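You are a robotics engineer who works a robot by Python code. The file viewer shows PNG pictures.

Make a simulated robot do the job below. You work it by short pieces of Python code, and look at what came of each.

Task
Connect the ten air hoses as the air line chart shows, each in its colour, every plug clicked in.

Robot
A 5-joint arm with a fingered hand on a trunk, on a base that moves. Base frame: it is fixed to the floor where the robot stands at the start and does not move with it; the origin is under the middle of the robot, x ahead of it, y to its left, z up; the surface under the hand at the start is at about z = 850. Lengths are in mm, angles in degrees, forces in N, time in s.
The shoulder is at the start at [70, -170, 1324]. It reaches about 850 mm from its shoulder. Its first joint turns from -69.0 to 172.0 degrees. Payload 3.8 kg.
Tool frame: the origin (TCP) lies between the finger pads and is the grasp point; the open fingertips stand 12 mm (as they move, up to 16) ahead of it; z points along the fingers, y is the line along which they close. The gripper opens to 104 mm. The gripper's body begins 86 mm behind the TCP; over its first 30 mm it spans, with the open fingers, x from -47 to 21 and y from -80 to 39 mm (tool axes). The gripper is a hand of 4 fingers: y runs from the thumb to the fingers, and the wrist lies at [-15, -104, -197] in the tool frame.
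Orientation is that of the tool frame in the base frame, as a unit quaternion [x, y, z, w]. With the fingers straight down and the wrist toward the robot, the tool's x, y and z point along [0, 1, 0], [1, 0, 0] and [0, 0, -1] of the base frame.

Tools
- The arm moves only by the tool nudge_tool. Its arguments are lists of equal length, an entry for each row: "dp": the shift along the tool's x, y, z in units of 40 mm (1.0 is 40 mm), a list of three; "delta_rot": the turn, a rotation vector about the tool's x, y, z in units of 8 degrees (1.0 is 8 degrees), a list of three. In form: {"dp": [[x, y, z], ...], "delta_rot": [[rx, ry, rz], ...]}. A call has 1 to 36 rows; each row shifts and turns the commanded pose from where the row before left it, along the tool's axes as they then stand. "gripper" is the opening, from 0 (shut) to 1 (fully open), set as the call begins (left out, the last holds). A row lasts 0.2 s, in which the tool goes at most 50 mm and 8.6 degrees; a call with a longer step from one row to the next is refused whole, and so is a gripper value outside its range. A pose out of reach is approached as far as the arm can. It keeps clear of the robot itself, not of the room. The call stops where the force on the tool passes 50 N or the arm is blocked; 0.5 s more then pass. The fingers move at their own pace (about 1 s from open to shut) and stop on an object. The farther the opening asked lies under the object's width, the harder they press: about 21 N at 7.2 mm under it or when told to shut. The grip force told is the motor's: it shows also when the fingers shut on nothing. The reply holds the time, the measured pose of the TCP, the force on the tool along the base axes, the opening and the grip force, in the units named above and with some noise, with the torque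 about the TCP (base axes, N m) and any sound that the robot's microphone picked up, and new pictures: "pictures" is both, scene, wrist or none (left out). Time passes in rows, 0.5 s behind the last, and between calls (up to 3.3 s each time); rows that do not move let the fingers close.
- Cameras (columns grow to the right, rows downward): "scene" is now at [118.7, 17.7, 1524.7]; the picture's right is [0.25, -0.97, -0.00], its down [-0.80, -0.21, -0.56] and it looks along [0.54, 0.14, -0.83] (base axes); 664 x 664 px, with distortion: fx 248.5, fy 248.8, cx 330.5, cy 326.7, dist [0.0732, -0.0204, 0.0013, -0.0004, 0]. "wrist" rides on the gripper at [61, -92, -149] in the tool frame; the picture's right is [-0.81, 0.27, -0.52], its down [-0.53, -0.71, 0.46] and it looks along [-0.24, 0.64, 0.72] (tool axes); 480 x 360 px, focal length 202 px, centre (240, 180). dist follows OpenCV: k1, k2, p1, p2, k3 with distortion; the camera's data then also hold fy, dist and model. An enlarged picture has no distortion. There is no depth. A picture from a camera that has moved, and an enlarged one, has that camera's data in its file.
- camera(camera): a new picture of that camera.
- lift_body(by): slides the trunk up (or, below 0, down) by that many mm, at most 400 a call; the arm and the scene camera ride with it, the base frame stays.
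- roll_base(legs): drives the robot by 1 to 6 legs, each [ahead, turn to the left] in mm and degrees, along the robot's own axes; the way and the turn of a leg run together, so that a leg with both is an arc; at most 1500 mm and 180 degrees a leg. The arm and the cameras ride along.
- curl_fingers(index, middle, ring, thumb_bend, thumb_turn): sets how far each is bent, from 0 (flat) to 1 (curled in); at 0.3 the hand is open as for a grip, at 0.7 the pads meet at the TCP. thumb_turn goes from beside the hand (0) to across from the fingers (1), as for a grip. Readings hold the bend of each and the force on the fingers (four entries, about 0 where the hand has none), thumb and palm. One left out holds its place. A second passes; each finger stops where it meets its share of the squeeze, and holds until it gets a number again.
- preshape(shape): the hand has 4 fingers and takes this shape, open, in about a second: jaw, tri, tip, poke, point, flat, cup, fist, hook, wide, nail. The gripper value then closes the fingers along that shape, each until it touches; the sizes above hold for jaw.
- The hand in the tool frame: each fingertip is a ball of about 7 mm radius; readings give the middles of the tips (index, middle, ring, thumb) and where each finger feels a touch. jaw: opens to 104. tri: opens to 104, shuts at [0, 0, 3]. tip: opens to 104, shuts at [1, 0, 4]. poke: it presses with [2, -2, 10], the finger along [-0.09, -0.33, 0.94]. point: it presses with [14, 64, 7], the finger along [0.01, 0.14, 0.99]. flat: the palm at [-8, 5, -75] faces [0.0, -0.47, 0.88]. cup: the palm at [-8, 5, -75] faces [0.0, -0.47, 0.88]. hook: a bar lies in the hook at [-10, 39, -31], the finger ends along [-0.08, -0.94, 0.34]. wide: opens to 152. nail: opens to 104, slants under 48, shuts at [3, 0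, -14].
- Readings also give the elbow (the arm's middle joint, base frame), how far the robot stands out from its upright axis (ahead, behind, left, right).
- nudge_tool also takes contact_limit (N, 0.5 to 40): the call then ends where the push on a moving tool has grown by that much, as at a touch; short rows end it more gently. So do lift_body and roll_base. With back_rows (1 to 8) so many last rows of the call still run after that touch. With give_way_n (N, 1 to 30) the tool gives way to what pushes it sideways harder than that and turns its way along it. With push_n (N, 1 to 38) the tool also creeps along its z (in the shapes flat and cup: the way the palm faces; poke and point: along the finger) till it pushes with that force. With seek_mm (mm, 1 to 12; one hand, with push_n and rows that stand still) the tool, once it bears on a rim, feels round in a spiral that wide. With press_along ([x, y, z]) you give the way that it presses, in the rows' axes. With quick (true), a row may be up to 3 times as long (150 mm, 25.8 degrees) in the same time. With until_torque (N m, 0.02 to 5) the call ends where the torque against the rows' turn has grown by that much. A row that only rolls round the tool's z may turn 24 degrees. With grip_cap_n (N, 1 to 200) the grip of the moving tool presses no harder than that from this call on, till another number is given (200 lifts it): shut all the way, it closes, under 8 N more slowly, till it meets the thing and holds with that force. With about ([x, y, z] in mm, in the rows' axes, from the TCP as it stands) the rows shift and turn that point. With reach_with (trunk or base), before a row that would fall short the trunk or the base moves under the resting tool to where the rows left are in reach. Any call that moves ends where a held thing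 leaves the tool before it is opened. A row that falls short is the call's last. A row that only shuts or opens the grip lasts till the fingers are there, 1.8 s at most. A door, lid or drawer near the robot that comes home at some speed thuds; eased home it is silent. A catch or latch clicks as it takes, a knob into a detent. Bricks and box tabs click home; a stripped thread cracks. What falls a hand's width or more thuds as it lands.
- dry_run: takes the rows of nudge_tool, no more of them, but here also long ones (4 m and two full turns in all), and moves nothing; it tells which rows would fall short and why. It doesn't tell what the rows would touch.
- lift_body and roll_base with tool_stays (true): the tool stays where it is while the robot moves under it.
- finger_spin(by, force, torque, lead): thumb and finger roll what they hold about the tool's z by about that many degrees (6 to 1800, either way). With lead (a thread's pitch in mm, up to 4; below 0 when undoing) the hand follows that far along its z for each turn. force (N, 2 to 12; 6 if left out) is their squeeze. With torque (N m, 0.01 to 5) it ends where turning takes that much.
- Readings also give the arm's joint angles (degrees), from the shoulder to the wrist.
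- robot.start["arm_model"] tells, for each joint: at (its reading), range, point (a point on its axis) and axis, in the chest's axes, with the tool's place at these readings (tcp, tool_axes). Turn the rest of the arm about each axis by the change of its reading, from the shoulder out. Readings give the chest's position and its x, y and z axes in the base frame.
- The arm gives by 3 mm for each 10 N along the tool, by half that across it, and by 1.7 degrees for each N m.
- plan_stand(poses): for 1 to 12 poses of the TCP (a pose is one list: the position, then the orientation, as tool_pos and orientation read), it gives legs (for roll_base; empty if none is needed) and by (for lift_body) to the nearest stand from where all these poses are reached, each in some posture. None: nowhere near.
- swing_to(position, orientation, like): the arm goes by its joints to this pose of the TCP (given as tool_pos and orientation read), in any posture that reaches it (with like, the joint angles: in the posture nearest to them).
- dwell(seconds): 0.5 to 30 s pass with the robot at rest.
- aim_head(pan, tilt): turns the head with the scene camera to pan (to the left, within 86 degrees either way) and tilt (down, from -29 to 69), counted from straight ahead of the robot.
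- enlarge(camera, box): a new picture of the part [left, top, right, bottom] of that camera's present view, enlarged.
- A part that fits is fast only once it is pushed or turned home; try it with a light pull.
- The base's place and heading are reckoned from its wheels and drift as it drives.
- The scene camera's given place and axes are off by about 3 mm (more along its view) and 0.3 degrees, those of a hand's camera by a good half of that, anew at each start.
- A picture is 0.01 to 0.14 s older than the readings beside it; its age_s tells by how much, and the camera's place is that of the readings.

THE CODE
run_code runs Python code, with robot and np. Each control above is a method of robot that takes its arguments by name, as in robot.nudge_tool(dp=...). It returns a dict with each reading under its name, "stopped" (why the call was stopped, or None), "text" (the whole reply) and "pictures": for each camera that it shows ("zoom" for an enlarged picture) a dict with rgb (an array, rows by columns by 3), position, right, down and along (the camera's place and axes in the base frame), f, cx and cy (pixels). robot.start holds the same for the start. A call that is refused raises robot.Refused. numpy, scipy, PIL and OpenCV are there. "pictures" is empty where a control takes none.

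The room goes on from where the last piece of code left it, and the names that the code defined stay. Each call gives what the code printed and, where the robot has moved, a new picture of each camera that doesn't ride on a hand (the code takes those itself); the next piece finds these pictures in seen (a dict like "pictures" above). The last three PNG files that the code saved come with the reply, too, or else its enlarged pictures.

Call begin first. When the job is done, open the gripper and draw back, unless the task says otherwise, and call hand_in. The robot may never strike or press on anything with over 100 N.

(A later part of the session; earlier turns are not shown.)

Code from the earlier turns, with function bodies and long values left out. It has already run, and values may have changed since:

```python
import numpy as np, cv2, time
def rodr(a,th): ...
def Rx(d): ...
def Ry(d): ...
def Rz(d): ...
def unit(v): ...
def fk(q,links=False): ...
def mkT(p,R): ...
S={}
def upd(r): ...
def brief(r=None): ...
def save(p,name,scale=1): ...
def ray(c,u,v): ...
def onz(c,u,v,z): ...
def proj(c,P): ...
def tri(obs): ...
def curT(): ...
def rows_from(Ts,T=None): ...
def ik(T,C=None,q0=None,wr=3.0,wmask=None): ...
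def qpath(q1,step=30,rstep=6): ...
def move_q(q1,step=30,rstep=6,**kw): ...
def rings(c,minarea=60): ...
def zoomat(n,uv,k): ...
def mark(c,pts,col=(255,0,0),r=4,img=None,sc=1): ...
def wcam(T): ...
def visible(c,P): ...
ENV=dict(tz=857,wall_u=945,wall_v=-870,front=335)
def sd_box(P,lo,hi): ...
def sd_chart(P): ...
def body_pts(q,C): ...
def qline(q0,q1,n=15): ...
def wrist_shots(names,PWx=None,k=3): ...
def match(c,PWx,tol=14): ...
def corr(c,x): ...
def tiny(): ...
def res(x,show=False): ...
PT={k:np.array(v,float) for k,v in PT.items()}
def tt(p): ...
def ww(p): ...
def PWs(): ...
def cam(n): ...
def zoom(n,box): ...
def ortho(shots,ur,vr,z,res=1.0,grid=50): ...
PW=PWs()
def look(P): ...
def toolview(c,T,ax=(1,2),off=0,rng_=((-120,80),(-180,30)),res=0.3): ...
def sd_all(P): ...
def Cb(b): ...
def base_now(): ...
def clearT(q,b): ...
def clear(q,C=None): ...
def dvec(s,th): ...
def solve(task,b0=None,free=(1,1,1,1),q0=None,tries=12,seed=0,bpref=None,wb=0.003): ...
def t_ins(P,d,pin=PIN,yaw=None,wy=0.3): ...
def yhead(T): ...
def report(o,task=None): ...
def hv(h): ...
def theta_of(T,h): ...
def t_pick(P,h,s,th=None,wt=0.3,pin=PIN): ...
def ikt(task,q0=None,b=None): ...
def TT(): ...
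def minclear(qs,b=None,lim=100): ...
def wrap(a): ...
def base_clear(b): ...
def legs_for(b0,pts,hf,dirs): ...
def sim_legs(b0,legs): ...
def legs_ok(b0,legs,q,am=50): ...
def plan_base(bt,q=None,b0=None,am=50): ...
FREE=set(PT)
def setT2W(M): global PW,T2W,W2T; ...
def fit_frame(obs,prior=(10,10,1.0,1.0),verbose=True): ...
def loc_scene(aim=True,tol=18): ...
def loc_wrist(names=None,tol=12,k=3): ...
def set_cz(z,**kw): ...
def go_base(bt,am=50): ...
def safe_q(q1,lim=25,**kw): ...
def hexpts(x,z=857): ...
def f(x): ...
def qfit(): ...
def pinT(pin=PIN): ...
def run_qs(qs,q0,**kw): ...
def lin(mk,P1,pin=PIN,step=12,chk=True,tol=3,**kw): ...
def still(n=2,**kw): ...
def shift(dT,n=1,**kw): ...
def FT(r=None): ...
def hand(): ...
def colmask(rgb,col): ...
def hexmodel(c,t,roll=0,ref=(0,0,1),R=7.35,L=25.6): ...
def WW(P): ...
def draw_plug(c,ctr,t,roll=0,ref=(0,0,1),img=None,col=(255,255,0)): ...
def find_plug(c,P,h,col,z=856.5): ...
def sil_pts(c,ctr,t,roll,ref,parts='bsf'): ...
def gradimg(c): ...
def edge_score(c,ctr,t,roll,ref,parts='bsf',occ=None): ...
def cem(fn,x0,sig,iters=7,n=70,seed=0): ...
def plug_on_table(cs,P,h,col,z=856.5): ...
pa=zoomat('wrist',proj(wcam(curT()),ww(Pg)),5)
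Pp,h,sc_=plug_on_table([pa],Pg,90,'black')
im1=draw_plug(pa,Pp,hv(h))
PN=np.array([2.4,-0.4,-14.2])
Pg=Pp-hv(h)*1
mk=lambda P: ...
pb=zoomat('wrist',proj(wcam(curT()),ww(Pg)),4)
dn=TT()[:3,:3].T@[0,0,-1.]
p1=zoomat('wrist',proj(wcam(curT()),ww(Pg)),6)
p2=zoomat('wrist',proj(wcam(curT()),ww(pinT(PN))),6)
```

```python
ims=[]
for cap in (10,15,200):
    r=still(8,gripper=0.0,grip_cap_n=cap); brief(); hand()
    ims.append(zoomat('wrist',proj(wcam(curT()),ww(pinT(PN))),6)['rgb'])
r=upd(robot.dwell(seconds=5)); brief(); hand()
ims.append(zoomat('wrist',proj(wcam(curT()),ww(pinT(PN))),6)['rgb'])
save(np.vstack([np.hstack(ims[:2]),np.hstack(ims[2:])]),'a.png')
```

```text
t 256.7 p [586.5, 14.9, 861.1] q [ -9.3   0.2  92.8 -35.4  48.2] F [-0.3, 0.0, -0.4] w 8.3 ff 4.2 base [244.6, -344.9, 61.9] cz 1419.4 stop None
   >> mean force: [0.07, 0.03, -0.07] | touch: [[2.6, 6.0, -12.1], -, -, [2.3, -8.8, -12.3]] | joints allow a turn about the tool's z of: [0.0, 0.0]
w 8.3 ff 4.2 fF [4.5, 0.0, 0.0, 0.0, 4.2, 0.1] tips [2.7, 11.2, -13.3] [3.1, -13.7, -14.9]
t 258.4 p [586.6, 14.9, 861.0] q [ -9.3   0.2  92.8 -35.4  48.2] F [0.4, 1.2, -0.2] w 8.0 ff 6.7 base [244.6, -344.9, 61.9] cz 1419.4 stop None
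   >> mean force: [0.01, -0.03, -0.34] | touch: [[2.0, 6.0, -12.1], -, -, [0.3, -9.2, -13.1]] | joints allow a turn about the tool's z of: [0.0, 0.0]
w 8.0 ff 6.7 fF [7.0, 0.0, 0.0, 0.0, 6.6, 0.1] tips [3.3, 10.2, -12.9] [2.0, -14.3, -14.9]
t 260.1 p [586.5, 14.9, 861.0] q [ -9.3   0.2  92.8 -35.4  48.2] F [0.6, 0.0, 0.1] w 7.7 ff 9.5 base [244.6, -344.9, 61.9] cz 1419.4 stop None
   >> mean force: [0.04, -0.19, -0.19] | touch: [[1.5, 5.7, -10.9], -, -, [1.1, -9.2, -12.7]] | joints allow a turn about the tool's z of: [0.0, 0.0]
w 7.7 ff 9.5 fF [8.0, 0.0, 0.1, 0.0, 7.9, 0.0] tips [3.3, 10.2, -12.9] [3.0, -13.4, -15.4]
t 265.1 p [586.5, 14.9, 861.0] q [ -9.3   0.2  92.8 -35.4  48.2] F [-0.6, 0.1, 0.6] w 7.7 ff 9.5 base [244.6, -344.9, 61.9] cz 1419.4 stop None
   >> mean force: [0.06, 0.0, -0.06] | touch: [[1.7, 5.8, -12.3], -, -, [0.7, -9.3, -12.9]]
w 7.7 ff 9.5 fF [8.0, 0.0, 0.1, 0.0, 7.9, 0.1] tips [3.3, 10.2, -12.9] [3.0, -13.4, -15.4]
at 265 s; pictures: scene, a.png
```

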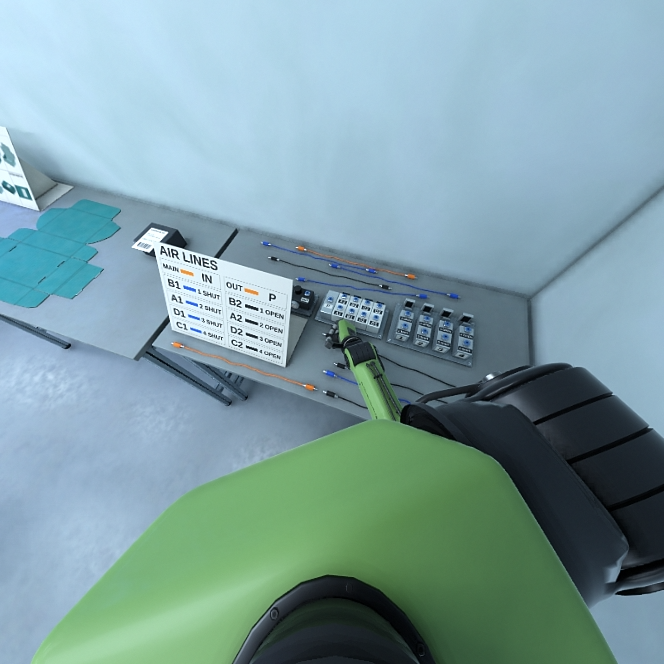

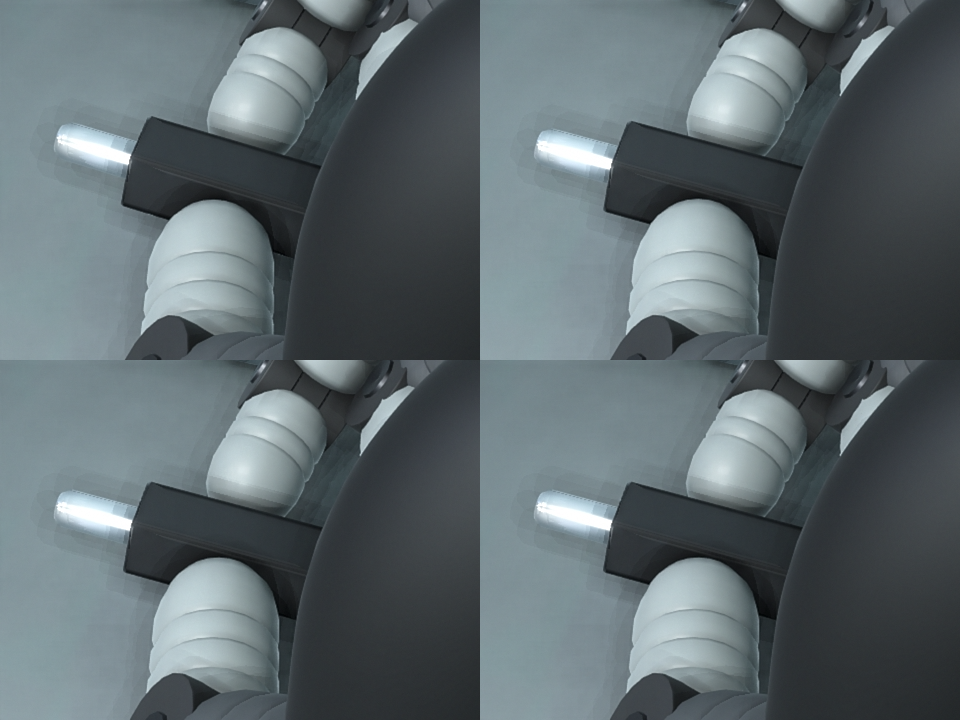

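```python
lin(mk,pinT(PN)+[10,-20,110],pin=PN,step=12,chk=False); hand()
dT=dvec(1,34)
tk=t_ins(np.array([620,-290,1000.]),dT,pin=PN)
q,e=ikt(tk,q0=np.array([-4,12,100,-38,-49.])); print(q,e,minclear(qline(S['q'],q)), yhead(Cb(base_now())@fk(q)))
c=cam('scene'); a=zoomat('scene',proj(c,ww([560,-430,900])),3.5)
safe_q(q,rstep=5); still(3); hand()
c=cam('scene'); b=zoomat('scene',proj(c,ww([560,-430,900])),3.5)
save(np.hstack([a['rgb'],b['rgb']]),'a.png',0.8)
w=cam('wrist'); z=zoomat('wrist',proj(w,ww(pinT(PN))),5); save(np.hstack([w['rgb'],z['rgb']]),'b.png')
```

```text
w 6.8 ff 9.2 fF [7.9, 0.1, 0.0, 0.0, 7.3, 0.1] tips [3.3, 10.2, -12.9] [4.0, -13.6, -14.9]
[ -9.87   8.61 112.77 -39.63 -58.42] 1.1233399966840726e-06 {'hand-blocks': 66, 'self': 8} 82.90105340921377
w 6.7 ff 9.9 fF [8.5, 0.0, 0.0, 0.0, 8.0, 0.0] tips [3.3, 10.2, -12.9] [3.3, -13.6, -13.8]
at 274 s; pictures: scene, a.png, b.png
```

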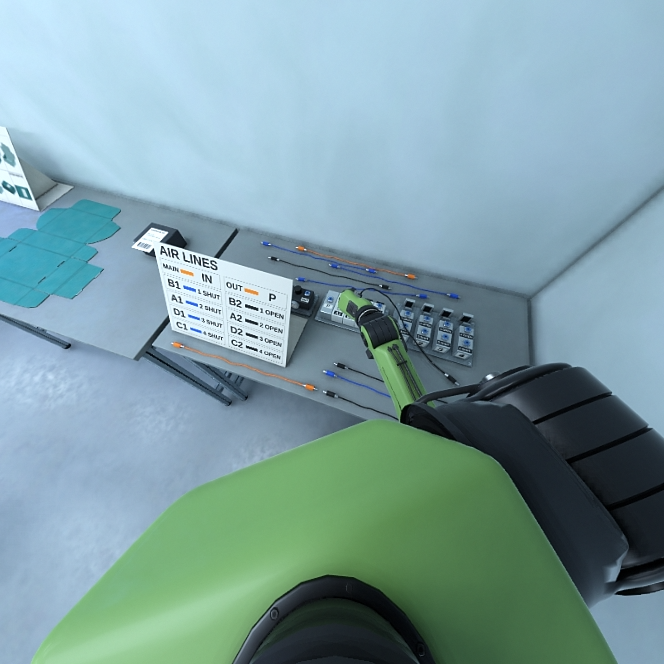

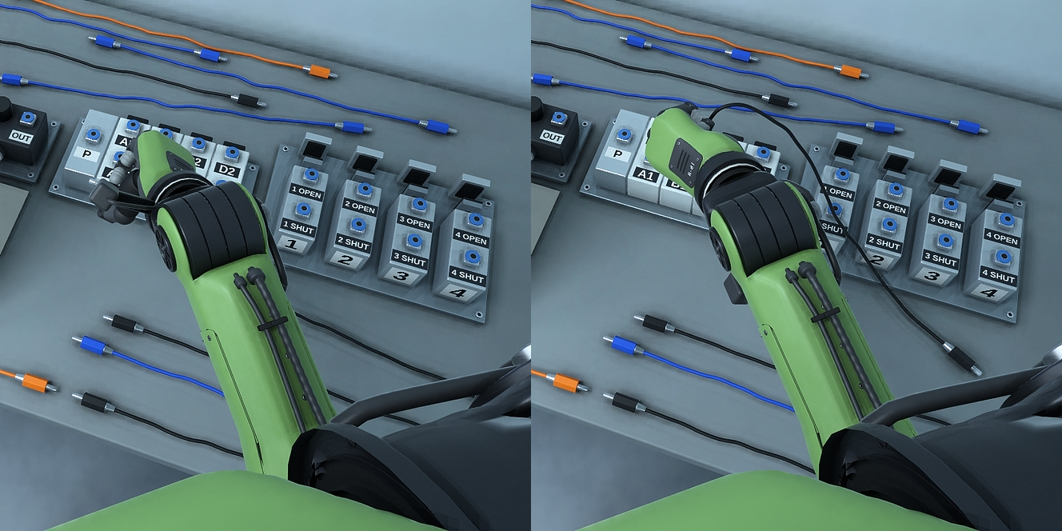

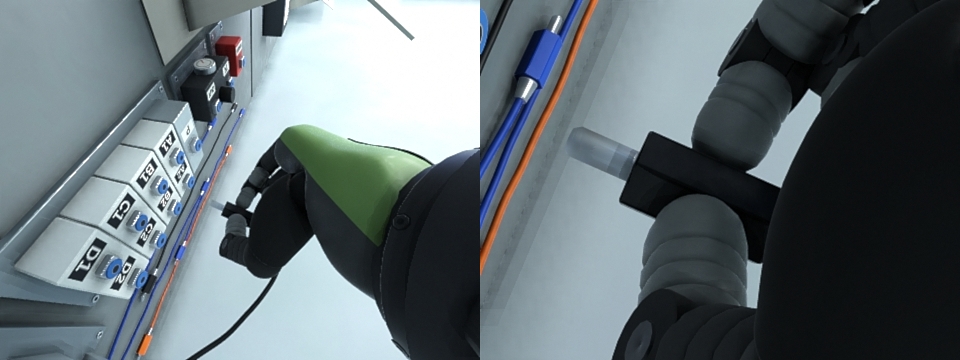

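```python
def inhand_model(x,s,pin):
    # x: axial, y, n, theta, skew, roll  -> centre, direction, ref in the tool frame
    d=dvec(s,x[3]); n=np.array([-s*np.sin(np.radians(x[3])),0,np.cos(np.radians(x[3]))])
    d2=unit(d+np.tan(np.radians(x[4]))*np.array([0,1,0]))
    return pin+d2*x[0]+np.array([0,x[1],0])+n*x[2],d2,-n
def fit_inhand(views,s,x0,sig,pin,pw=0.012,parts='bsf'):
    def fn(x):
        c,d,ref=inhand_model(x,s,pin)
        v=np.mean([edge_score(z,T[:3,:3]@c+T[:3,3],T[:3,:3]@d,x[5],T[:3,:3]@ref,parts) for z,T in views])
        return v-pw*(((x-x0)/sig)**2).sum()/2
    return cem(fn,x0,sig,iters=9,n=80)
def draw_inhand(views,x,s,pin):
    c,d,ref=inhand_model(x,s,pin)
    return [draw_plug(z,T[:3,:3]@c+T[:3,3],T[:3,:3]@d,x[5],T[:3,:3]@ref) for z,T in views]
v1=(zoomat('wrist',proj(w,ww(pinT(PN)+[0,0,-6])),6),TT())
x0=np.array([2.1,-1.1,0.9,34,0,0]); sig=np.array([1.5,.6,1.0,4,3,15])
x,sv=fit_inhand([v1],1,x0,sig,PN); print(x,sv)
save(draw_inhand([v1],x,1,PN)[0],'a.png',1.5)
# which nearby poses show the plug to the head?
hc=tt(cam('scene')['position']); print(hc)
for q in ([10,8,110,-40,-58],[20,8,110,-10,-58],[20,8,110,-10,-120],[20,8,110,-10,30],[20,8,110,-10,80],[20,8,110,-10,130]):
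    T=Cb(base_now())@fk(np.array(q,float)); print(q,T[:3,3],T[:3,:3].T@unit(hc-T[:3,3]))
```

```text
[ 2.27 -1.76  2.47 26.87  0.57  0.2 ] 0.2646474551176562
[ 184.34 -356.63 1619.48]
[10, 8, 110, -40, -58] [ 728.06 -216.49 1143.41] [-0.36 -0.12 -0.92]
[20, 8, 110, -10, -58] [ 738.89 -188.21 1357.98] [-0.57  0.19 -0.8 ]
[20, 8, 110, -10, -120] [ 730.89 -208.31 1390.97] [-0.82 -0.46 -0.34]
[20, 8, 110, -10, 30] [ 704.9  -147.27 1358.21] [ 0.55  0.19 -0.82]
[20, 8, 110, -10, 80] [ 685.98 -148.05 1384.46] [ 0.83 -0.34 -0.45]
[20, 8, 110, -10, 130] [ 685.22 -169.22 1408.94] [ 0.49 -0.87 -0.07]
at 274 s; pictures: a.png
```

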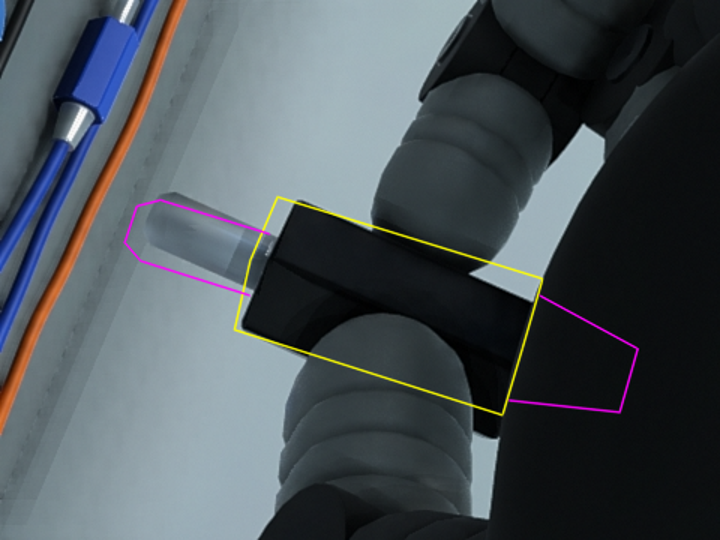

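```python
lib11 = r'''
def model_edges(c,ctr,t,roll,ref,o=None):
    """outline points (table frame) and tangents"""
    t=unit(t); o=tt(c['position']) if o is None else o; w=unit(ctr-o); n=unit(np.cross(t,w))
    V=hexmodel(ctr,t,roll,ref); uv=proj(c,WW(V)).astype(np.float32)
    idx=cv2.convexHull(uv,returnPoints=False)[:,0]; P=[];D=[];W=[]
    for a,b in zip(idx,np.roll(idx,-1)):
        e=V[b]-V[a]; L=np.linalg.norm(e); m=max(2,int(L/1.0)); p=V[a]+np.linspace(.08,.92,m)[:,None]*e
        if L<20: p=p[np.abs((p-ctr)@n)>(3.3 if (V[a]-ctr)@t>0 else 5.2)]
        P.append(p); D.append(np.tile(e/L,(len(p),1))); W.append(np.full(len(p),1.0 if L>20 else 1.5))
    def seg(a,b,m,wt=1.0):
        A=ctr+t*a[0]+n*a[1]; B=ctr+t*b[0]+n*b[1]
        P.append(A+np.linspace(0,1,m)[:,None]*(B-A)); D.append(np.tile(unit(B-A),(m,1))); W.append(np.full(m,wt))
    for sg in (1,-1):
        seg((15.5,2.95*sg),(23,2.95*sg),8,1.5); seg((-15,4.55*sg),(-21.5,3.3*sg),6)
    k=abs(t@w); e=25.8+2.0*k/np.sqrt(1-k*k+1e-6)
    seg((e,-1),(e,1),3,1.5)
    return np.vstack(P),np.vstack(D),np.concatenate(W)
def occluded(P,o,caps):
    m=np.zeros(len(P),bool); d=P-o; L=np.linalg.norm(d,axis=1); d=d/L[:,None]
    for cpt in caps:
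        v=cpt[:3]-o; s=d@v; m|=(s<L-2)&((v@v-s*s)<cpt[3]**2)
    return m
def capsph(a,b,ra,rb,n=6): return [np.r_[np.array(a)+(np.array(b)-np.array(a))*s,ra+(rb-ra)*s] for s in np.linspace(0,1,n)]
OCC={'nail':np.array(capsph((3,-14,-14),(1,-38,-19),8.5,9.5)+capsph((1,-38,-19),(3,-41,-52),10,12)+capsph((4,-38,-58),(7,-30,-100),15,17)+capsph((3,12,-14),(3,31,-15),7,8)),
     'tip':np.array(capsph((0,-12,3),(0,-26,-17),8.5,9.5)+capsph((0,-26,-17),(3,-32,-48),10,12)+capsph((4,-30,-58),(7,-30,-100),16,17)+capsph((0,12,4),(2,21,-9),7,8))}
def edge_score2(c,ctr,t,roll,ref,T=None,shape=None,blur=1.0):
    o=tt(c['position']); P,D,W=model_edges(c,ctr,t,roll,ref,o); tot=W.sum()
    if T is not None:
        caps=OCC[shape].copy(); caps[:,:3]=caps[:,:3]@T[:3,:3].T+T[:3,3]; k=~occluded(P,o,caps); base=W[~k].sum()*0.3; P,D,W=P[k],D[k],W[k]
    else: base=0
    if len(P)<3: return 0.2
    A=proj(c,WW(P)); B=proj(c,WW(P+D*.1)); d=B-A; d/=np.linalg.norm(d,axis=1)[:,None]+1e-9
    key='G%.1f'%blur
    if key not in c:
        a=np.log(cv2.GaussianBlur(c['rgb'].astype(np.float32),(0,0),blur)+15)
        c[key]=(cv2.Sobel(a,cv2.CV_32F,1,0,ksize=3)/8*blur**.7,cv2.Sobel(a,cv2.CV_32F,0,1,ksize=3)/8*blur**.7)
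    Gx,Gy=c[key]; mx=(A[:,0]-.5).astype(np.float32)[None]; my=(A[:,1]-.5).astype(np.float32)[None]
    gx=cv2.remap(Gx,mx,my,cv2.INTER_LINEAR)[0]; gy=cv2.remap(Gy,mx,my,cv2.INTER_LINEAR)[0]
    gn=np.linalg.norm(gx*d[:,1:2]-gy*d[:,0:1],axis=1); gt=np.linalg.norm(gx*d[:,0:1]+gy*d[:,1:2],axis=1)
    g=np.maximum(gn-gt,0)
    return ((W*g/(g+0.12)).sum()+base)/tot
def inhand_model(x,s,pin):
    d=dvec(s,x[3]); n=np.array([-s*np.sin(np.radians(x[3])),0,np.cos(np.radians(x[3]))])
    d2=unit(d+np.tan(np.radians(x[4]))*np.array([0,1,0]))
    return pin+d2*x[0]+np.array([0,x[1],0])+n*x[2],d2,-n
def fit_inhand(views,s,x0,sig,pin,shape,pw=0.008,seed=0):
    x0=np.array(x0,float); sig=np.array(sig,float)
    def mkfn(bl):
        def fn(x):
            c,d,ref=inhand_model(x,s,pin)
            v=np.mean([edge_score2(z,T[:3,:3]@c+T[:3,3],T[:3,:3]@d,x[5],T[:3,:3]@ref,T,shape,bl) for z,T in views])
            return v-pw*(((x-x0)/sig)**2).sum()/2
        return fn
    x,_=cem(mkfn(4.0),x0,sig,iters=6,n=100,seed=seed)
    return cem(mkfn(1.3),x,np.minimum(sig,[.5,.4,.5,2,1.5,8]),iters=8,n=80,seed=seed)
def draw_inhand(views,x,s,pin):
    c,d,ref=inhand_model(x,s,pin)
    return [draw_plug(z,T[:3,:3]@c+T[:3,3],T[:3,:3]@d,x[5],T[:3,:3]@ref) for z,T in views]
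'''
open('lib11.py','w').write(lib11); exec(lib11)
t=time.time()
for sg in ([2,.6,1.2,12,1.5,15],[2,1.5,2,12,8,20]):
  for seed in (0,1):
    x,sv=fit_inhand([v1],1,[2,-1.1,0.9,28,0,0],sg,PN,'nail',seed=seed); print(x,sv)
print(time.time()-t)
save(draw_inhand([v1],x,1,PN)[0],'a.png',1.5)
```

```text
[ 1.03 -1.86  3.58 21.53  2.29 -2.  ] 0.40091521244407824
[ 1.09 -2.05  3.33 18.17  0.57 -2.06] 0.40765819089005306
[ 1.08 -2.61  3.34 26.3   6.87 -2.23] 0.4421288501530053
[ 1.06 -1.96  4.17 23.62  4.8  -1.72] 0.4436188684937373
8.01737904548645
at 274 s; pictures: a.png
```

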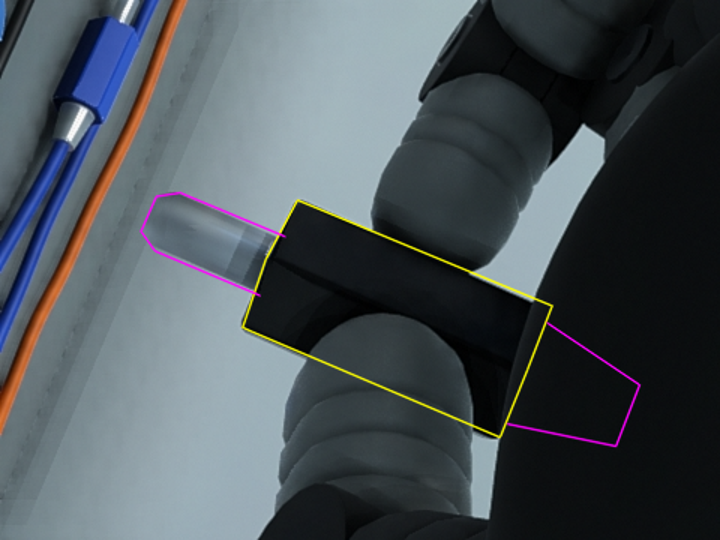

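```python
lib12 = r'''
HS_COMMON=[[13,29,-83,11],[7,-30,-90,17],[-11,33,-30,9],[-10,19,-28,8],[-10,5,-28,8],[-28,33,-35,9],[-27,19,-34,8],[-27,4,-33,8.5],[-29,32,-60,9],[-29,29,-80,12],[-25,5,-88,20],[3,5,-95,20],[-13,-25,-105,33],[-14,-55,-130,37],[-15,-80,-165,40],[63,-98,-157,17],[35,-100,-160,12]]
HSS={'tip':np.array(HS_COMMON+[[0,14,4,7],[0,22,-8,8],[3,27,-22,8],[6,30,-35,9],[10,30,-60,9],[0,-14,3,8],[0,-28,-16,10],[3,-33,-40,12],[5,-31,-65,17]],float),
 'nail':np.array(HS_COMMON+[[3,14,-13,7],[3,30,-14,8],[5,40,-25,8],[7,47,-36,9],[10,38,-60,9],[3,-14,-13,8],[2,-26,-15,8],[1,-38,-19,9.5],[2,-40,-35,10],[3,-41,-52,12.5],[5,-36,-72,16]],float)}
HS=HSS['nail']
PLUGGED=[]
def sd_all(P):
    blk=np.minimum.reduce([sd_box(P,[614,-378,850],[704,-166,903]),sd_box(P,[614,-660,850],[704,-434,903]),sd_box(P,[700,-662,850],[760,-430,900]),sd_box(P,[622,-118,850],[690,-15,903]),sd_box(P,[622,25,850],[690,72,903]),sd_box(P,[600,-680,850],[750,90,861]),sd_box(P,[648,-80,850],[674,-54,922])])
    Q=np.array(list(PT.values())); top=np.array([947. if k in PLUGGED else 911. for k in PT])
    dxy=np.linalg.norm(P[:,None,:2]-Q[None,:,:2],axis=2)-np.array([7.5 if k in PLUGGED else 9 for k in PT]); dz=P[:,2:3]-top
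    pl=(np.hypot(np.maximum(dxy,0),np.maximum(dz,0))+np.minimum(np.maximum(dxy,dz),0)).min(1)
    return dict(table=sd_box(P,[ENV['front'],-900,770],[1000,2500,ENV['tz']]),blocks=np.minimum(blk,pl),chart=sd_chart(P),wall=np.minimum(ENV['wall_u']-P[:,0],P[:,1]-ENV['wall_v']))
'''
open('lib12.py','w').write(lib12); exec(lib12); ENV['tz']=850
for port in ['MAIN','IN','OUT','P']:
  for th in (20,):
    task=t_ins(PT[port]+[0,0,14],dvec(1,th),pin=PN)
    o=solve(task,tries=14,bpref=[100,-100,40,1400]); print(port,th)
    last=None
    for x_ in o[:4]:
        if last is None or np.abs(x_[2]-last).max()>5: report(x_,task)
        last=x_[2]
for port in ['D2','C2','B2']:
    task=t_ins(PT[port]+[0,0,14],dvec(1,20),pin=PN); report(solve(task,free=(0,0,0,0),tries=3)[0],task)
```

```text
MAIN 20
cost 1.9 b [ 122. -320.   75. 1281.] q [-20.  54. 102.  -5. -25.] yh 132 err 0.3 {'arm-blocks': 55, 'hand-blocks': 4, 'arm-chart': 44, 'hand-chart': 33} {}
cost 89.3 b [ 154.   -1.   77. 1436.] q [  27.   35.   12. -114.   70.] yh -59 err 1.2 {'hand-blocks': 6, 'arm-chart': 13} {'col': 46, 'legs': 56}
IN 20
cost 5.0 b [ 126. -313.   67. 1394.] q [-18.  32.  91.   1. -46.] yh 119 err 0.1 {'arm-blocks': 62, 'hand-blocks': -4, 'arm-chart': 45, 'hand-chart': 46} {}
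cost 5.2 b [ 128. -377.   69. 1279.] q [-14.  41. 110. -22. -36.] yh 119 err 0.1 {'arm-blocks': 62, 'hand-blocks': -4, 'arm-chart': 45, 'hand-chart': 46} {}
cost 5.7 b [ 152. -488.   75. 1480.] q [ 10.  16.  50.  13. -61.] yh 118 err 0.1 {'arm-blocks': 63, 'hand-blocks': -4, 'arm-chart': 43, 'hand-chart': 45} {'col': 50, 'wall': 60}
cost 48.3 b [ 159.   -6.   70. 1452.] q [  23.   34.   14. -112.   70.] yh -63 err 0.7 {'hand-blocks': -6, 'arm-chart': 23} {'col': 47, 'legs': 58}
OUT 20
cost 6.1 b [  96. -220.   45. 1394.] q [-16.  21.  96.  -6. -56.] yh 96 err 0.1 {'hand-blocks': -5, 'arm-chart': 45, 'hand-chart': 37} {}
cost 6.1 b [ 110. -257.   47. 1265.] q [-16.  28. 121. -32. -49.] yh 98 err 0.1 {'hand-blocks': -5, 'arm-chart': 50, 'hand-chart': 42} {}
cost 6.6 b [  66. -453.   42. 1413.] q [ 20.  -5.  54.  -1. -82.] yh 96 err 0.2 {'hand-blocks': -5, 'arm-chart': 45, 'hand-chart': 37} {}
cost 24.0 b [ 164.  -10.   65. 1461.] q [  20.   34.   15. -110.   69.] yh -66 err 0.6 {'hand-blocks': -4, 'arm-chart': 29} {'col': 48, 'legs': 59}
P 20
cost 0.0 b [ 122. -127.   24. 1295.] q [-20.  24. 120. -26. -55.] yh 77 err 0.0 {'hand-blocks': 6} {}
cost 0.0 b [  65.  -22.   27. 1370.] q [-22.  42.  91.   7. -37.] yh 84 err 0.0 {'hand-blocks': 6} {}
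cost 0.1 b [ 106. -197.   29. 1392.] q [-14.  13.  98. -10. -65.] yh 80 err 0.0 {'hand-blocks': 6} {}
cost 0.1 b [  21. -108.   29. 1196.] q [-10.  49. 121. -40. -27.] yh 73 err 0.0 {'hand-blocks': 6, 'arm-chart': 60} {'chest': 60}
cost 0.0 b [  83. -411.   38. 1419.] q [ -8.  19.  85.  -2. -58.] yh 87 err 0.0 {'hand-blocks': 6} {}
cost 0.0 b [  83. -411.   38. 1419.] q [ -4.  14.  83.  -5. -63.] yh 86 err 0.0 {'hand-blocks': 6} {}
cost 0.0 b [  83. -411.   38. 1419.] q [ -0.   9.  80.  -6. -69.] yh 87 err 0.0 {'hand-blocks': 6} {}
at 274 s; pictures: none, as the robot has not moved
```

```python
loc_scene(aim=False)
x=np.array([1.08,-2.0,3.4,20,1.5,-2])
def tipdir(x,s=1,pin=None):
    c,d,ref=inhand_model(x,s,PN if pin is None else pin); return c+26*d,d
tip,dd=tipdir(x); print(tip,dd)
mi=lambda P:t_ins(P,dd,pin=tip)
lin(mi,PT['D2']+[0,0,45],pin=tip); still(2); print(pinT(tip)-PT['D2'],TT()[:3,:3]@dd,yhead(TT())); hand()
loc_wrist(['D2','D1','C2','C1','B2','B1'],k=4)
lin(mi,PT['D2']+[0,0,8],pin=tip); still(2); print(pinT(tip)-PT['D2'],TT()[:3,:3]@dd)
v1=(zoomat('wrist',proj(wcam(curT()),ww(pinT(tip)+[0,0,8])),6),TT())
x2,sv=fit_inhand([v1],1,x,[1,.6,1.2,8,1.5,10],PN,'nail'); print(x2,sv,tipdir(x2))
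im=draw_inhand([v1],x2,1,PN)[0]; im=mark(v1[0],proj(v1[0],PW['D2']),img=im)
save(im,'a.png',1.5)
c=cam('scene'); save(zoomat('scene',proj(c,PW['D2']),8),'b.png')
```

```text
frame: n 12 shift [ 0.28  0.61 -0.08  0.06] rms 0.05
[26.68 -1.69 -1.75] [0.94 0.03 0.34]
[ 0.04 -0.99 45.21] [ 0.  0. -1.] 87.22878684557273
w 6.5 ff 9.3 fF [9.2, 0.1, 0.1, 0.0, 8.6, 0.0] tips [3.9, 9.1, -12.9] [3.3, -13.6, -13.8]
frame: n 6 shift [ 1.34  0.2   0.04 -0.01] rms 0.04
[0.51 1.44 8.64] [-0.01 -0.   -1.  ]
[ 1.1  -1.64  3.64 14.26  0.28 -0.62] 0.5001271260602421 (array([27.77, -1.91, -3.99]), array([0.97, 0.  , 0.25]))
at 278 s; pictures: scene, a.png, b.png
```

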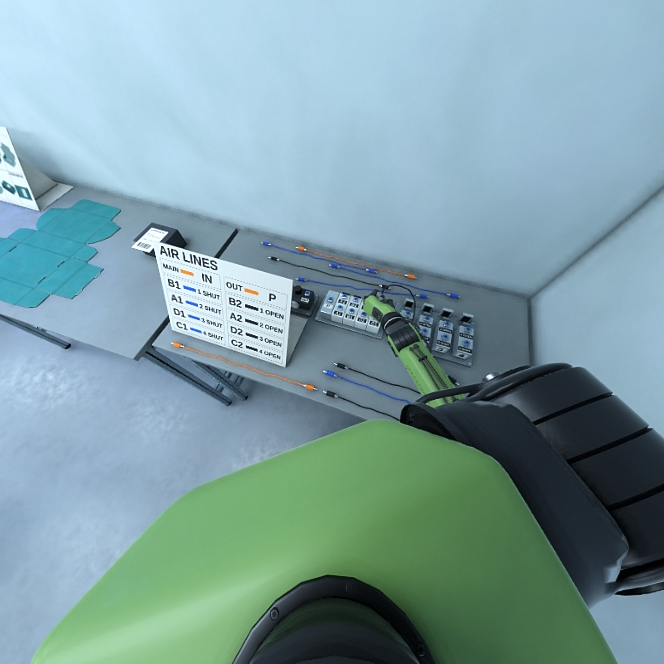

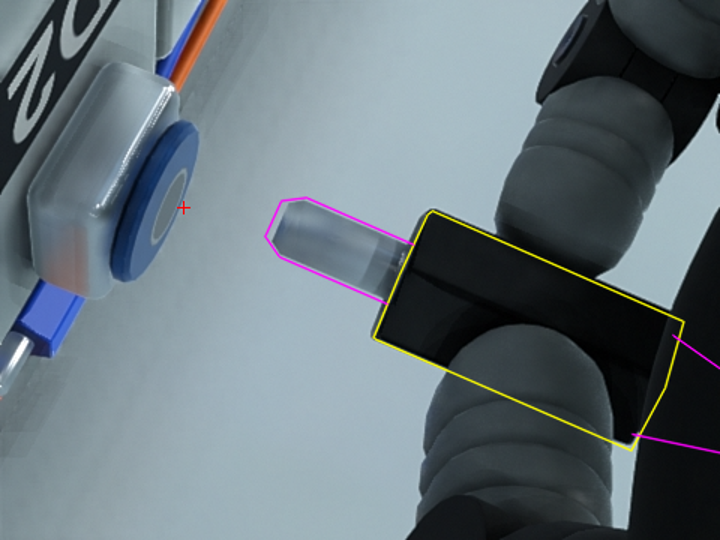

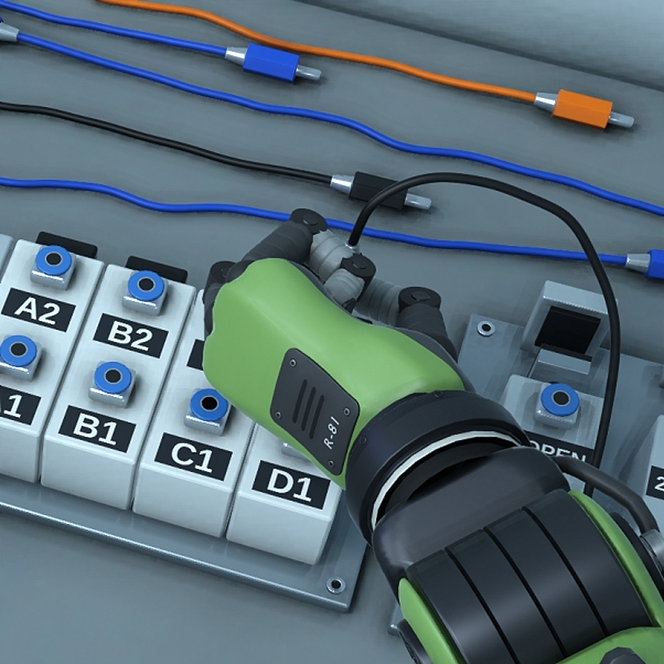

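```python
zs_=zoomat('scene',proj(c,ww(pinT(tip)+[0,0,45])),20)
ims=[draw_inhand([(zs_,TT())],xx,1,PN)[0] for xx in (x,x2)]
save(np.hstack([zs_['rgb'][150:520,150:520]]+[i[150:520,150:520] for i in ims]),'a.png')
```

```text
at 278 s; pictures: a.png
```

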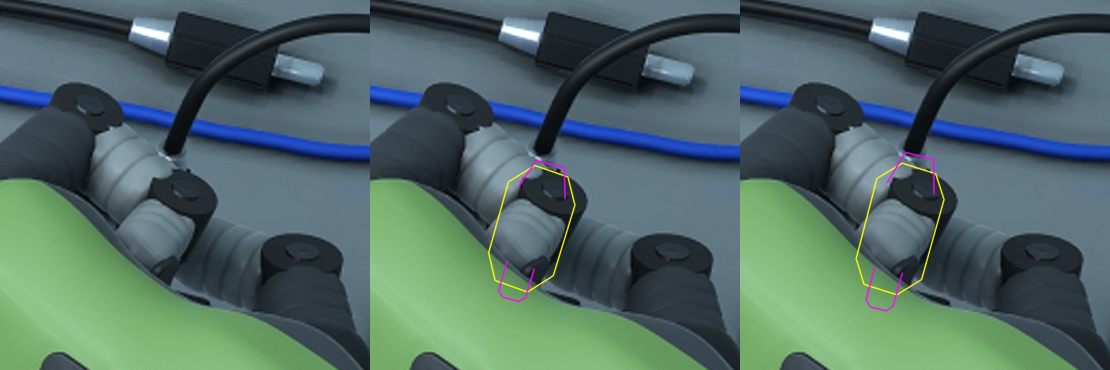

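```python
x=x2; tip,dd=tipdir(x)
lin(mi,PT['D2']+[0,0,4],pin=tip,step=3); still(2); print(pinT(tip)-PT['D2'],TT()[:3,:3]@dd, clear(S['q']))
v1=(zoomat('wrist',proj(wcam(curT()),ww(pinT(tip)+[0,0,8])),6),TT())
x2,sv=fit_inhand([v1],1,x,[1,.6,1.2,8,1.5,10],PN,'nail'); print(x2,sv,tipdir(x2))
im=draw_inhand([v1],x2,1,PN)[0]; im=mark(v1[0],proj(v1[0],PW['D2']),img=im)
lin(mi,PT['D2']+[0,0,-12],pin=tip,step=1,contact_limit=2.5,chk=False); brief(); print(pinT(tip)-PT['D2']); hand()
z2=zoomat('wrist',proj(wcam(curT()),ww(pinT(tip)+[0,0,8])),6)
save(np.hstack([im,z2['rgb']]),'a.png')
```

```text
[-0.72  0.75  4.57] [ 0.  0. -1.] {'arm-table': 103.6030901935926, 'hand-table': 51.153004345889485, 'arm-blocks': 93.375727071153, 'hand-blocks': 21.930555209359973, 'arm-chart': 278.2053851115901, 'hand-chart': 195.02117349256147, 'arm-wall': 197.97170264159263, 'hand-wall': 250.25650424374192, 'self': 115.43887565912317}
[ 1.3  -2.23  5.95 11.79  0.64 -0.04] 0.5017222845326235 (array([27.91, -2.32, -2.79]), array([0.98, 0.01, 0.2 ]))
t 282.6 p [786.1, -39.8, 935.5] q [ -9.6  19.3  84.3   3.8 -62.3] F [-0.4, -0.7, -0.6] w 6.1 ff 12.1 base [244.6, -344.9, 61.9] cz 1419.4 stop stopped in row 9: the force on the tool changed by as much as was asked; the commanded pose now lies on the row's line, as far along as the tool got
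   >> touch: [[4.0, 4.8, -9.1], -, -, [3.2, -8.5, -10.4]] | joints allow a turn about the tool's z of: [0.0, 0.0] | stopped in row 9: the force on the tool changed by as much as was asked; the commanded pose now lies on the row's line, as far along as the tool got
[-0.82 -0.89 -1.75]
w 6.1 ff 12.1 fF [12.0, 0.0, 0.0, 0.0, 12.2, 0.0] tips [3.9, 9.1, -12.9] [3.6, -12.7, -15.3]
at 283 s; pictures: scene, a.png
```

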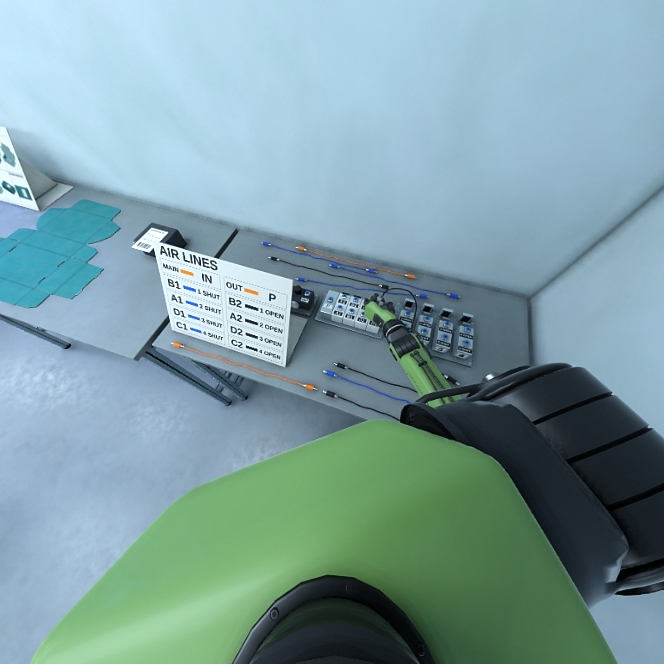

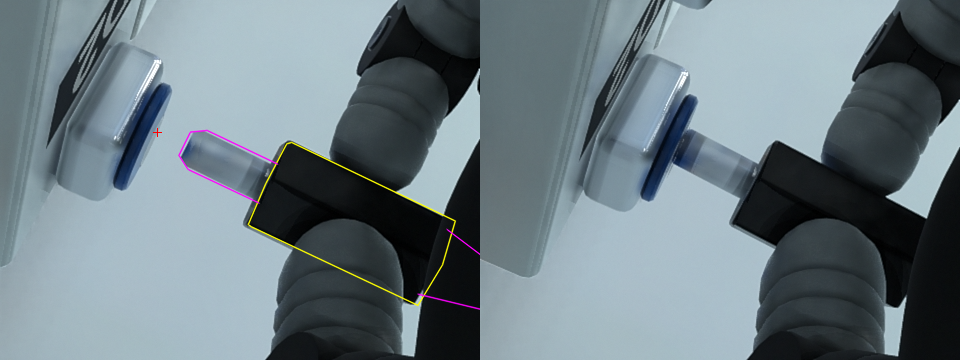

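```python
v1=(z2,TT())
x2,sv=fit_inhand([v1],1,[1.3,-2,5,12,0,0],[1,.6,1.5,8,1.5,10],PN,'nail'); print(x2,sv,tipdir(x2))
tip,dd=tipdir(x2); print(pinT(tip)-PT['D2'],TT()[:3,:3]@dd)
dn=TT()[:3,:3].T@[0,0,-1.]
r=still(3,push_n=3,press_along=dn.tolist(),seek_mm=3,grip_cap_n=10); brief(); hand(); print(pinT(tip)-PT['D2'])
z3=zoomat('wrist',proj(wcam(curT()),ww(pinT(tip)+[0,0,12])),5)
save(z3,'a.png',1.5)
```

```text
[ 0.55 -1.75  4.79 10.6   1.48 -0.11] 0.5071146510851132 (array([27.61, -1.47, -4.61]), array([0.98, 0.03, 0.18]))
[-1.37 -0.44 -1.45] [-0.06  0.02 -1.  ]
t 297.3 p [786.5, -41.0, 929.2] q [ -9.4  18.9  83.1   4.5 -62.5] F [0.3, 0.4, 1.4] w 5.9 ff 10.2 base [244.6, -344.9, 61.9] cz 1419.4 stop stopped in row 3: it sank and bears again, or is held from two sides; the commanded pose is now the measured one
   >> mean force: [0.62, -0.76, 1.71] | touch: [[2.1, 5.2, -8.8], -, -, [2.7, -7.4, -8.8]] | joints allow a turn about the tool's z of: [0.0, 0.0] | the tool went since the first touch: [-0.5, -1.0, -5.5] | stopped in row 3: it sank and bears again, or is held from two sides; the commanded pose is now the measured one
w 5.9 ff 10.2 fF [9.4, 0.1, 0.0, 0.0, 10.2, 0.0] tips [2.5, 8.8, -12.7] [2.8, -12.9, -15.3]
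[-1.62 -1.75 -7.69]
at 297 s; pictures: scene, a.png
```

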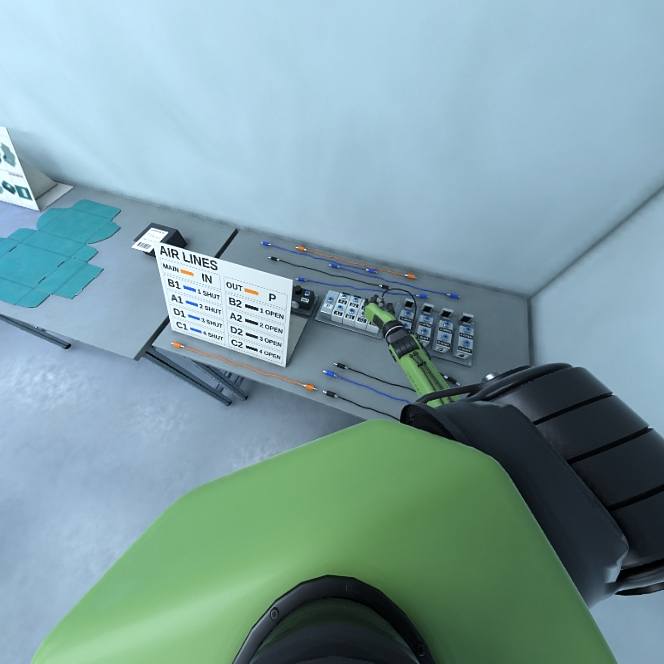

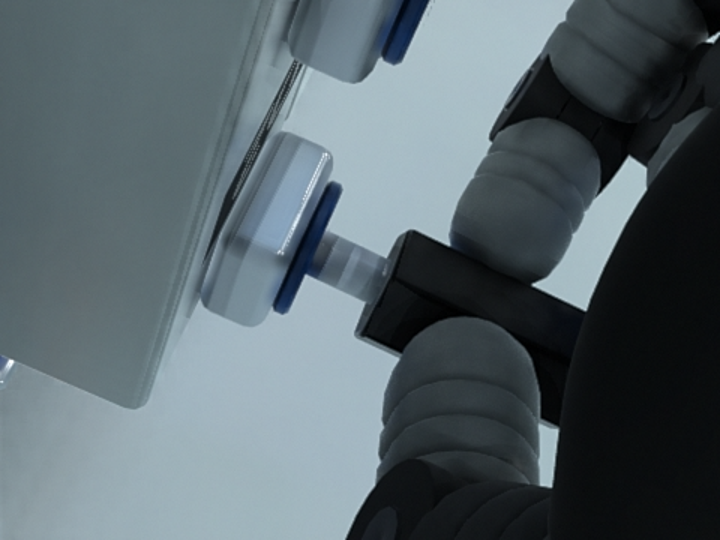

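```python
ims=[]
for i in range(6):
    r=shift([0,0,-1.5],n=1,grip_cap_n=200); r=still(2); print(pinT(tip)-PT['D2'],FT(),r['width'],r['finger_force'],r['stopped'],[l for l in r['text'].split('\n') if 'sound' in l or 'click' in l])
    if i in (2,5): ims.append(zoomat('wrist',proj(wcam(curT()),ww(pinT(tip)+[0,0,16])),5)['rgb'])
    if FT()[2]>14: break
save(np.hstack(ims),'a.png')
```

```text
[-0.48 -0.23 -8.01] [ 0.9  -1.49  2.79] 5.7 20.9 None []
[-2.46 -0.06 -8.33] [ 0.48 -1.29  5.08] 5.7 20.7 None []
[-0.91 -0.6  -7.86] [ 1.6  -0.62  6.43] 5.7 21.0 None []
[-0.76 -0.43 -8.29] [ 0.46 -2.32  8.22] 5.6 20.9 None []
[ -0.88  -0.36 -10.67] [-0.09 -2.59 10.18] 5.6 21.0 None []
[ -0.94  -0.35 -10.99] [-0.2  -3.11 12.57] 5.6 21.3 None []
at 304 s; pictures: scene, a.png
```

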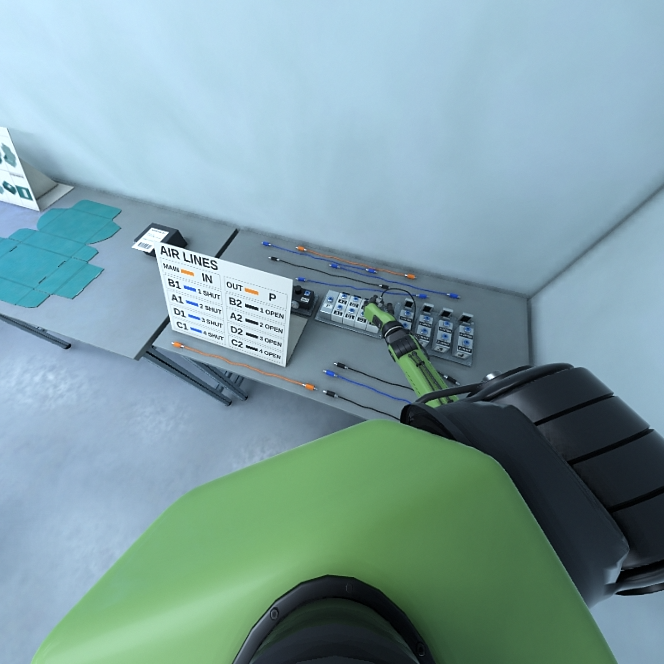

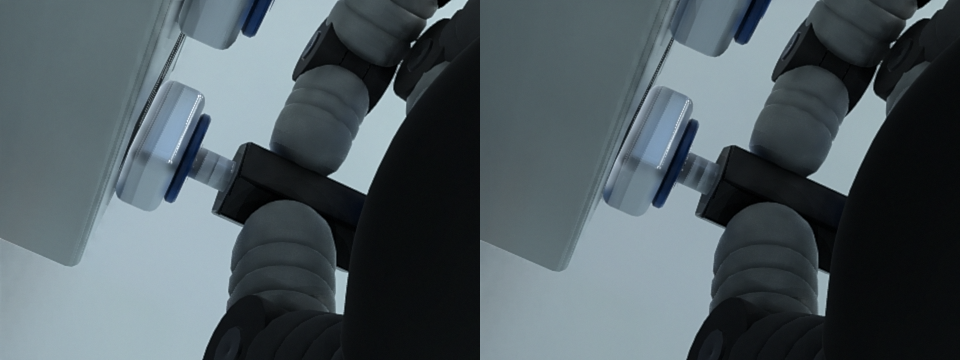

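```python
def snd(r): return [l for l in r['text'].split('\n') if 'sound' in l or 'click' in l or 'heard' in l]
ims=[]
for i in range(8):
    r=shift([0,0,-1.5],n=1); s1_=snd(r); r=still(2); print(pinT(tip)-PT['D2'],FT(),r['width'],r['finger_force'],r['stopped'],s1_,snd(r))
    if i==2: ims.append(zoomat('wrist',proj(wcam(curT()),ww(pinT(tip)+[0,0,20])),5)['rgb'])
    if FT()[2]>23 or s1_ or snd(r): break
ims.append(zoomat('wrist',proj(wcam(curT()),ww(pinT(tip)+[0,0,20])),5)['rgb'])
save(np.hstack(ims),'a.png'); print(r['ft_torque'])
```

```text
[ -1.94   0.02 -11.04] [ 0.5  -3.78 13.57] 5.6 21.1 None [] []
[ -2.7    0.28 -12.35] [-0.25 -3.67 12.85] 5.6 20.8 None [] []
[ -1.9   -0.43 -16.01] [ 0.1  -2.18  9.02] 5.6 21.2 None ['heard: snap'] []
[-0.06, 0.05, 0.01]
at 307 s; pictures: scene, a.png
```

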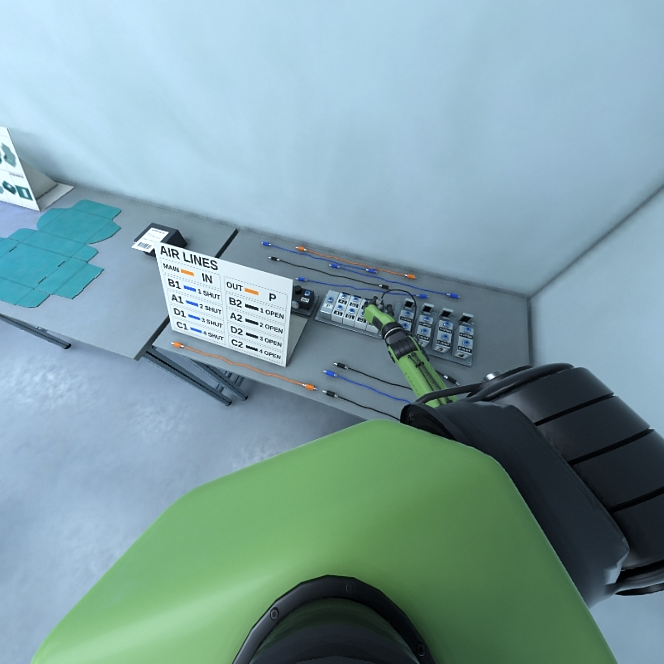

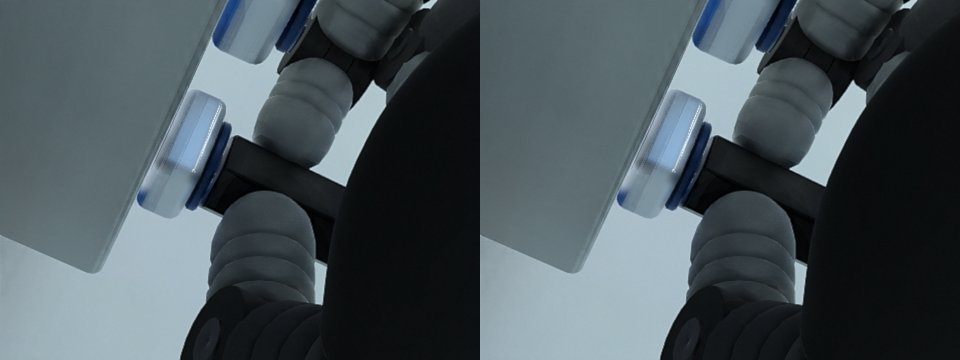

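```python
for i in range(10):
    r=shift([0,0,1.5],n=1); r=still(2); print(pinT(tip)-PT['D2'],FT(),snd(r))
    if FT()[2]<-3.5: break
a=zoomat('wrist',proj(wcam(curT()),ww(pinT(tip)+[0,0,20])),5)
shift([0,0,-2]); still(4,gripper=0.24); hand(); print(FT())
hdir=unit(np.cross([0,0,-1],TT()[:3,1]))
lin(mi,pinT(tip)-hdir*30+[0,0,12],pin=tip,step=6); print(FT())
lin(mi,pinT(tip)-hdir*40+[0,0,70],pin=tip)
b=zoomat('wrist',proj(wcam(curT()),PW['D2']),3)
PLUGGED.append('D2'); FREE.discard('D2')
save(np.hstack([a['rgb'],b['rgb']]),'a.png')
c=cam('scene'); save(zoomat('scene',proj(c,ww([600,-450,900])),4),'b.png')
```

```text
[ -2.02  -0.51 -15.98] [ 0.04 -1.82  7.71] []
[ -1.99  -0.53 -15.75] [-0.05 -1.43  6.22] []
[ -1.83  -0.74 -15.44] [ 0.28 -0.68  2.83] []
[ -1.87  -0.53 -15.25] [ 0.91 -1.04  1.13] []
[ -1.92  -0.6  -14.92] [ 0.97 -1.91 -0.95] []
[ -2.43  -0.36 -13.74] [-0.5  -2.17 -5.26] []
w 24.5 ff 0.0 fF [0.1, 0.0, 0.1, 0.0, 0.0, 0.1] tips [1.6, 20.3, -13.7] [2.5, -20.0, -15.2]
[-0.58 -0.75 -0.5 ]
[-0.17 -0.14 -0.2 ]
at 319 s; pictures: scene, a.png, b.png
```

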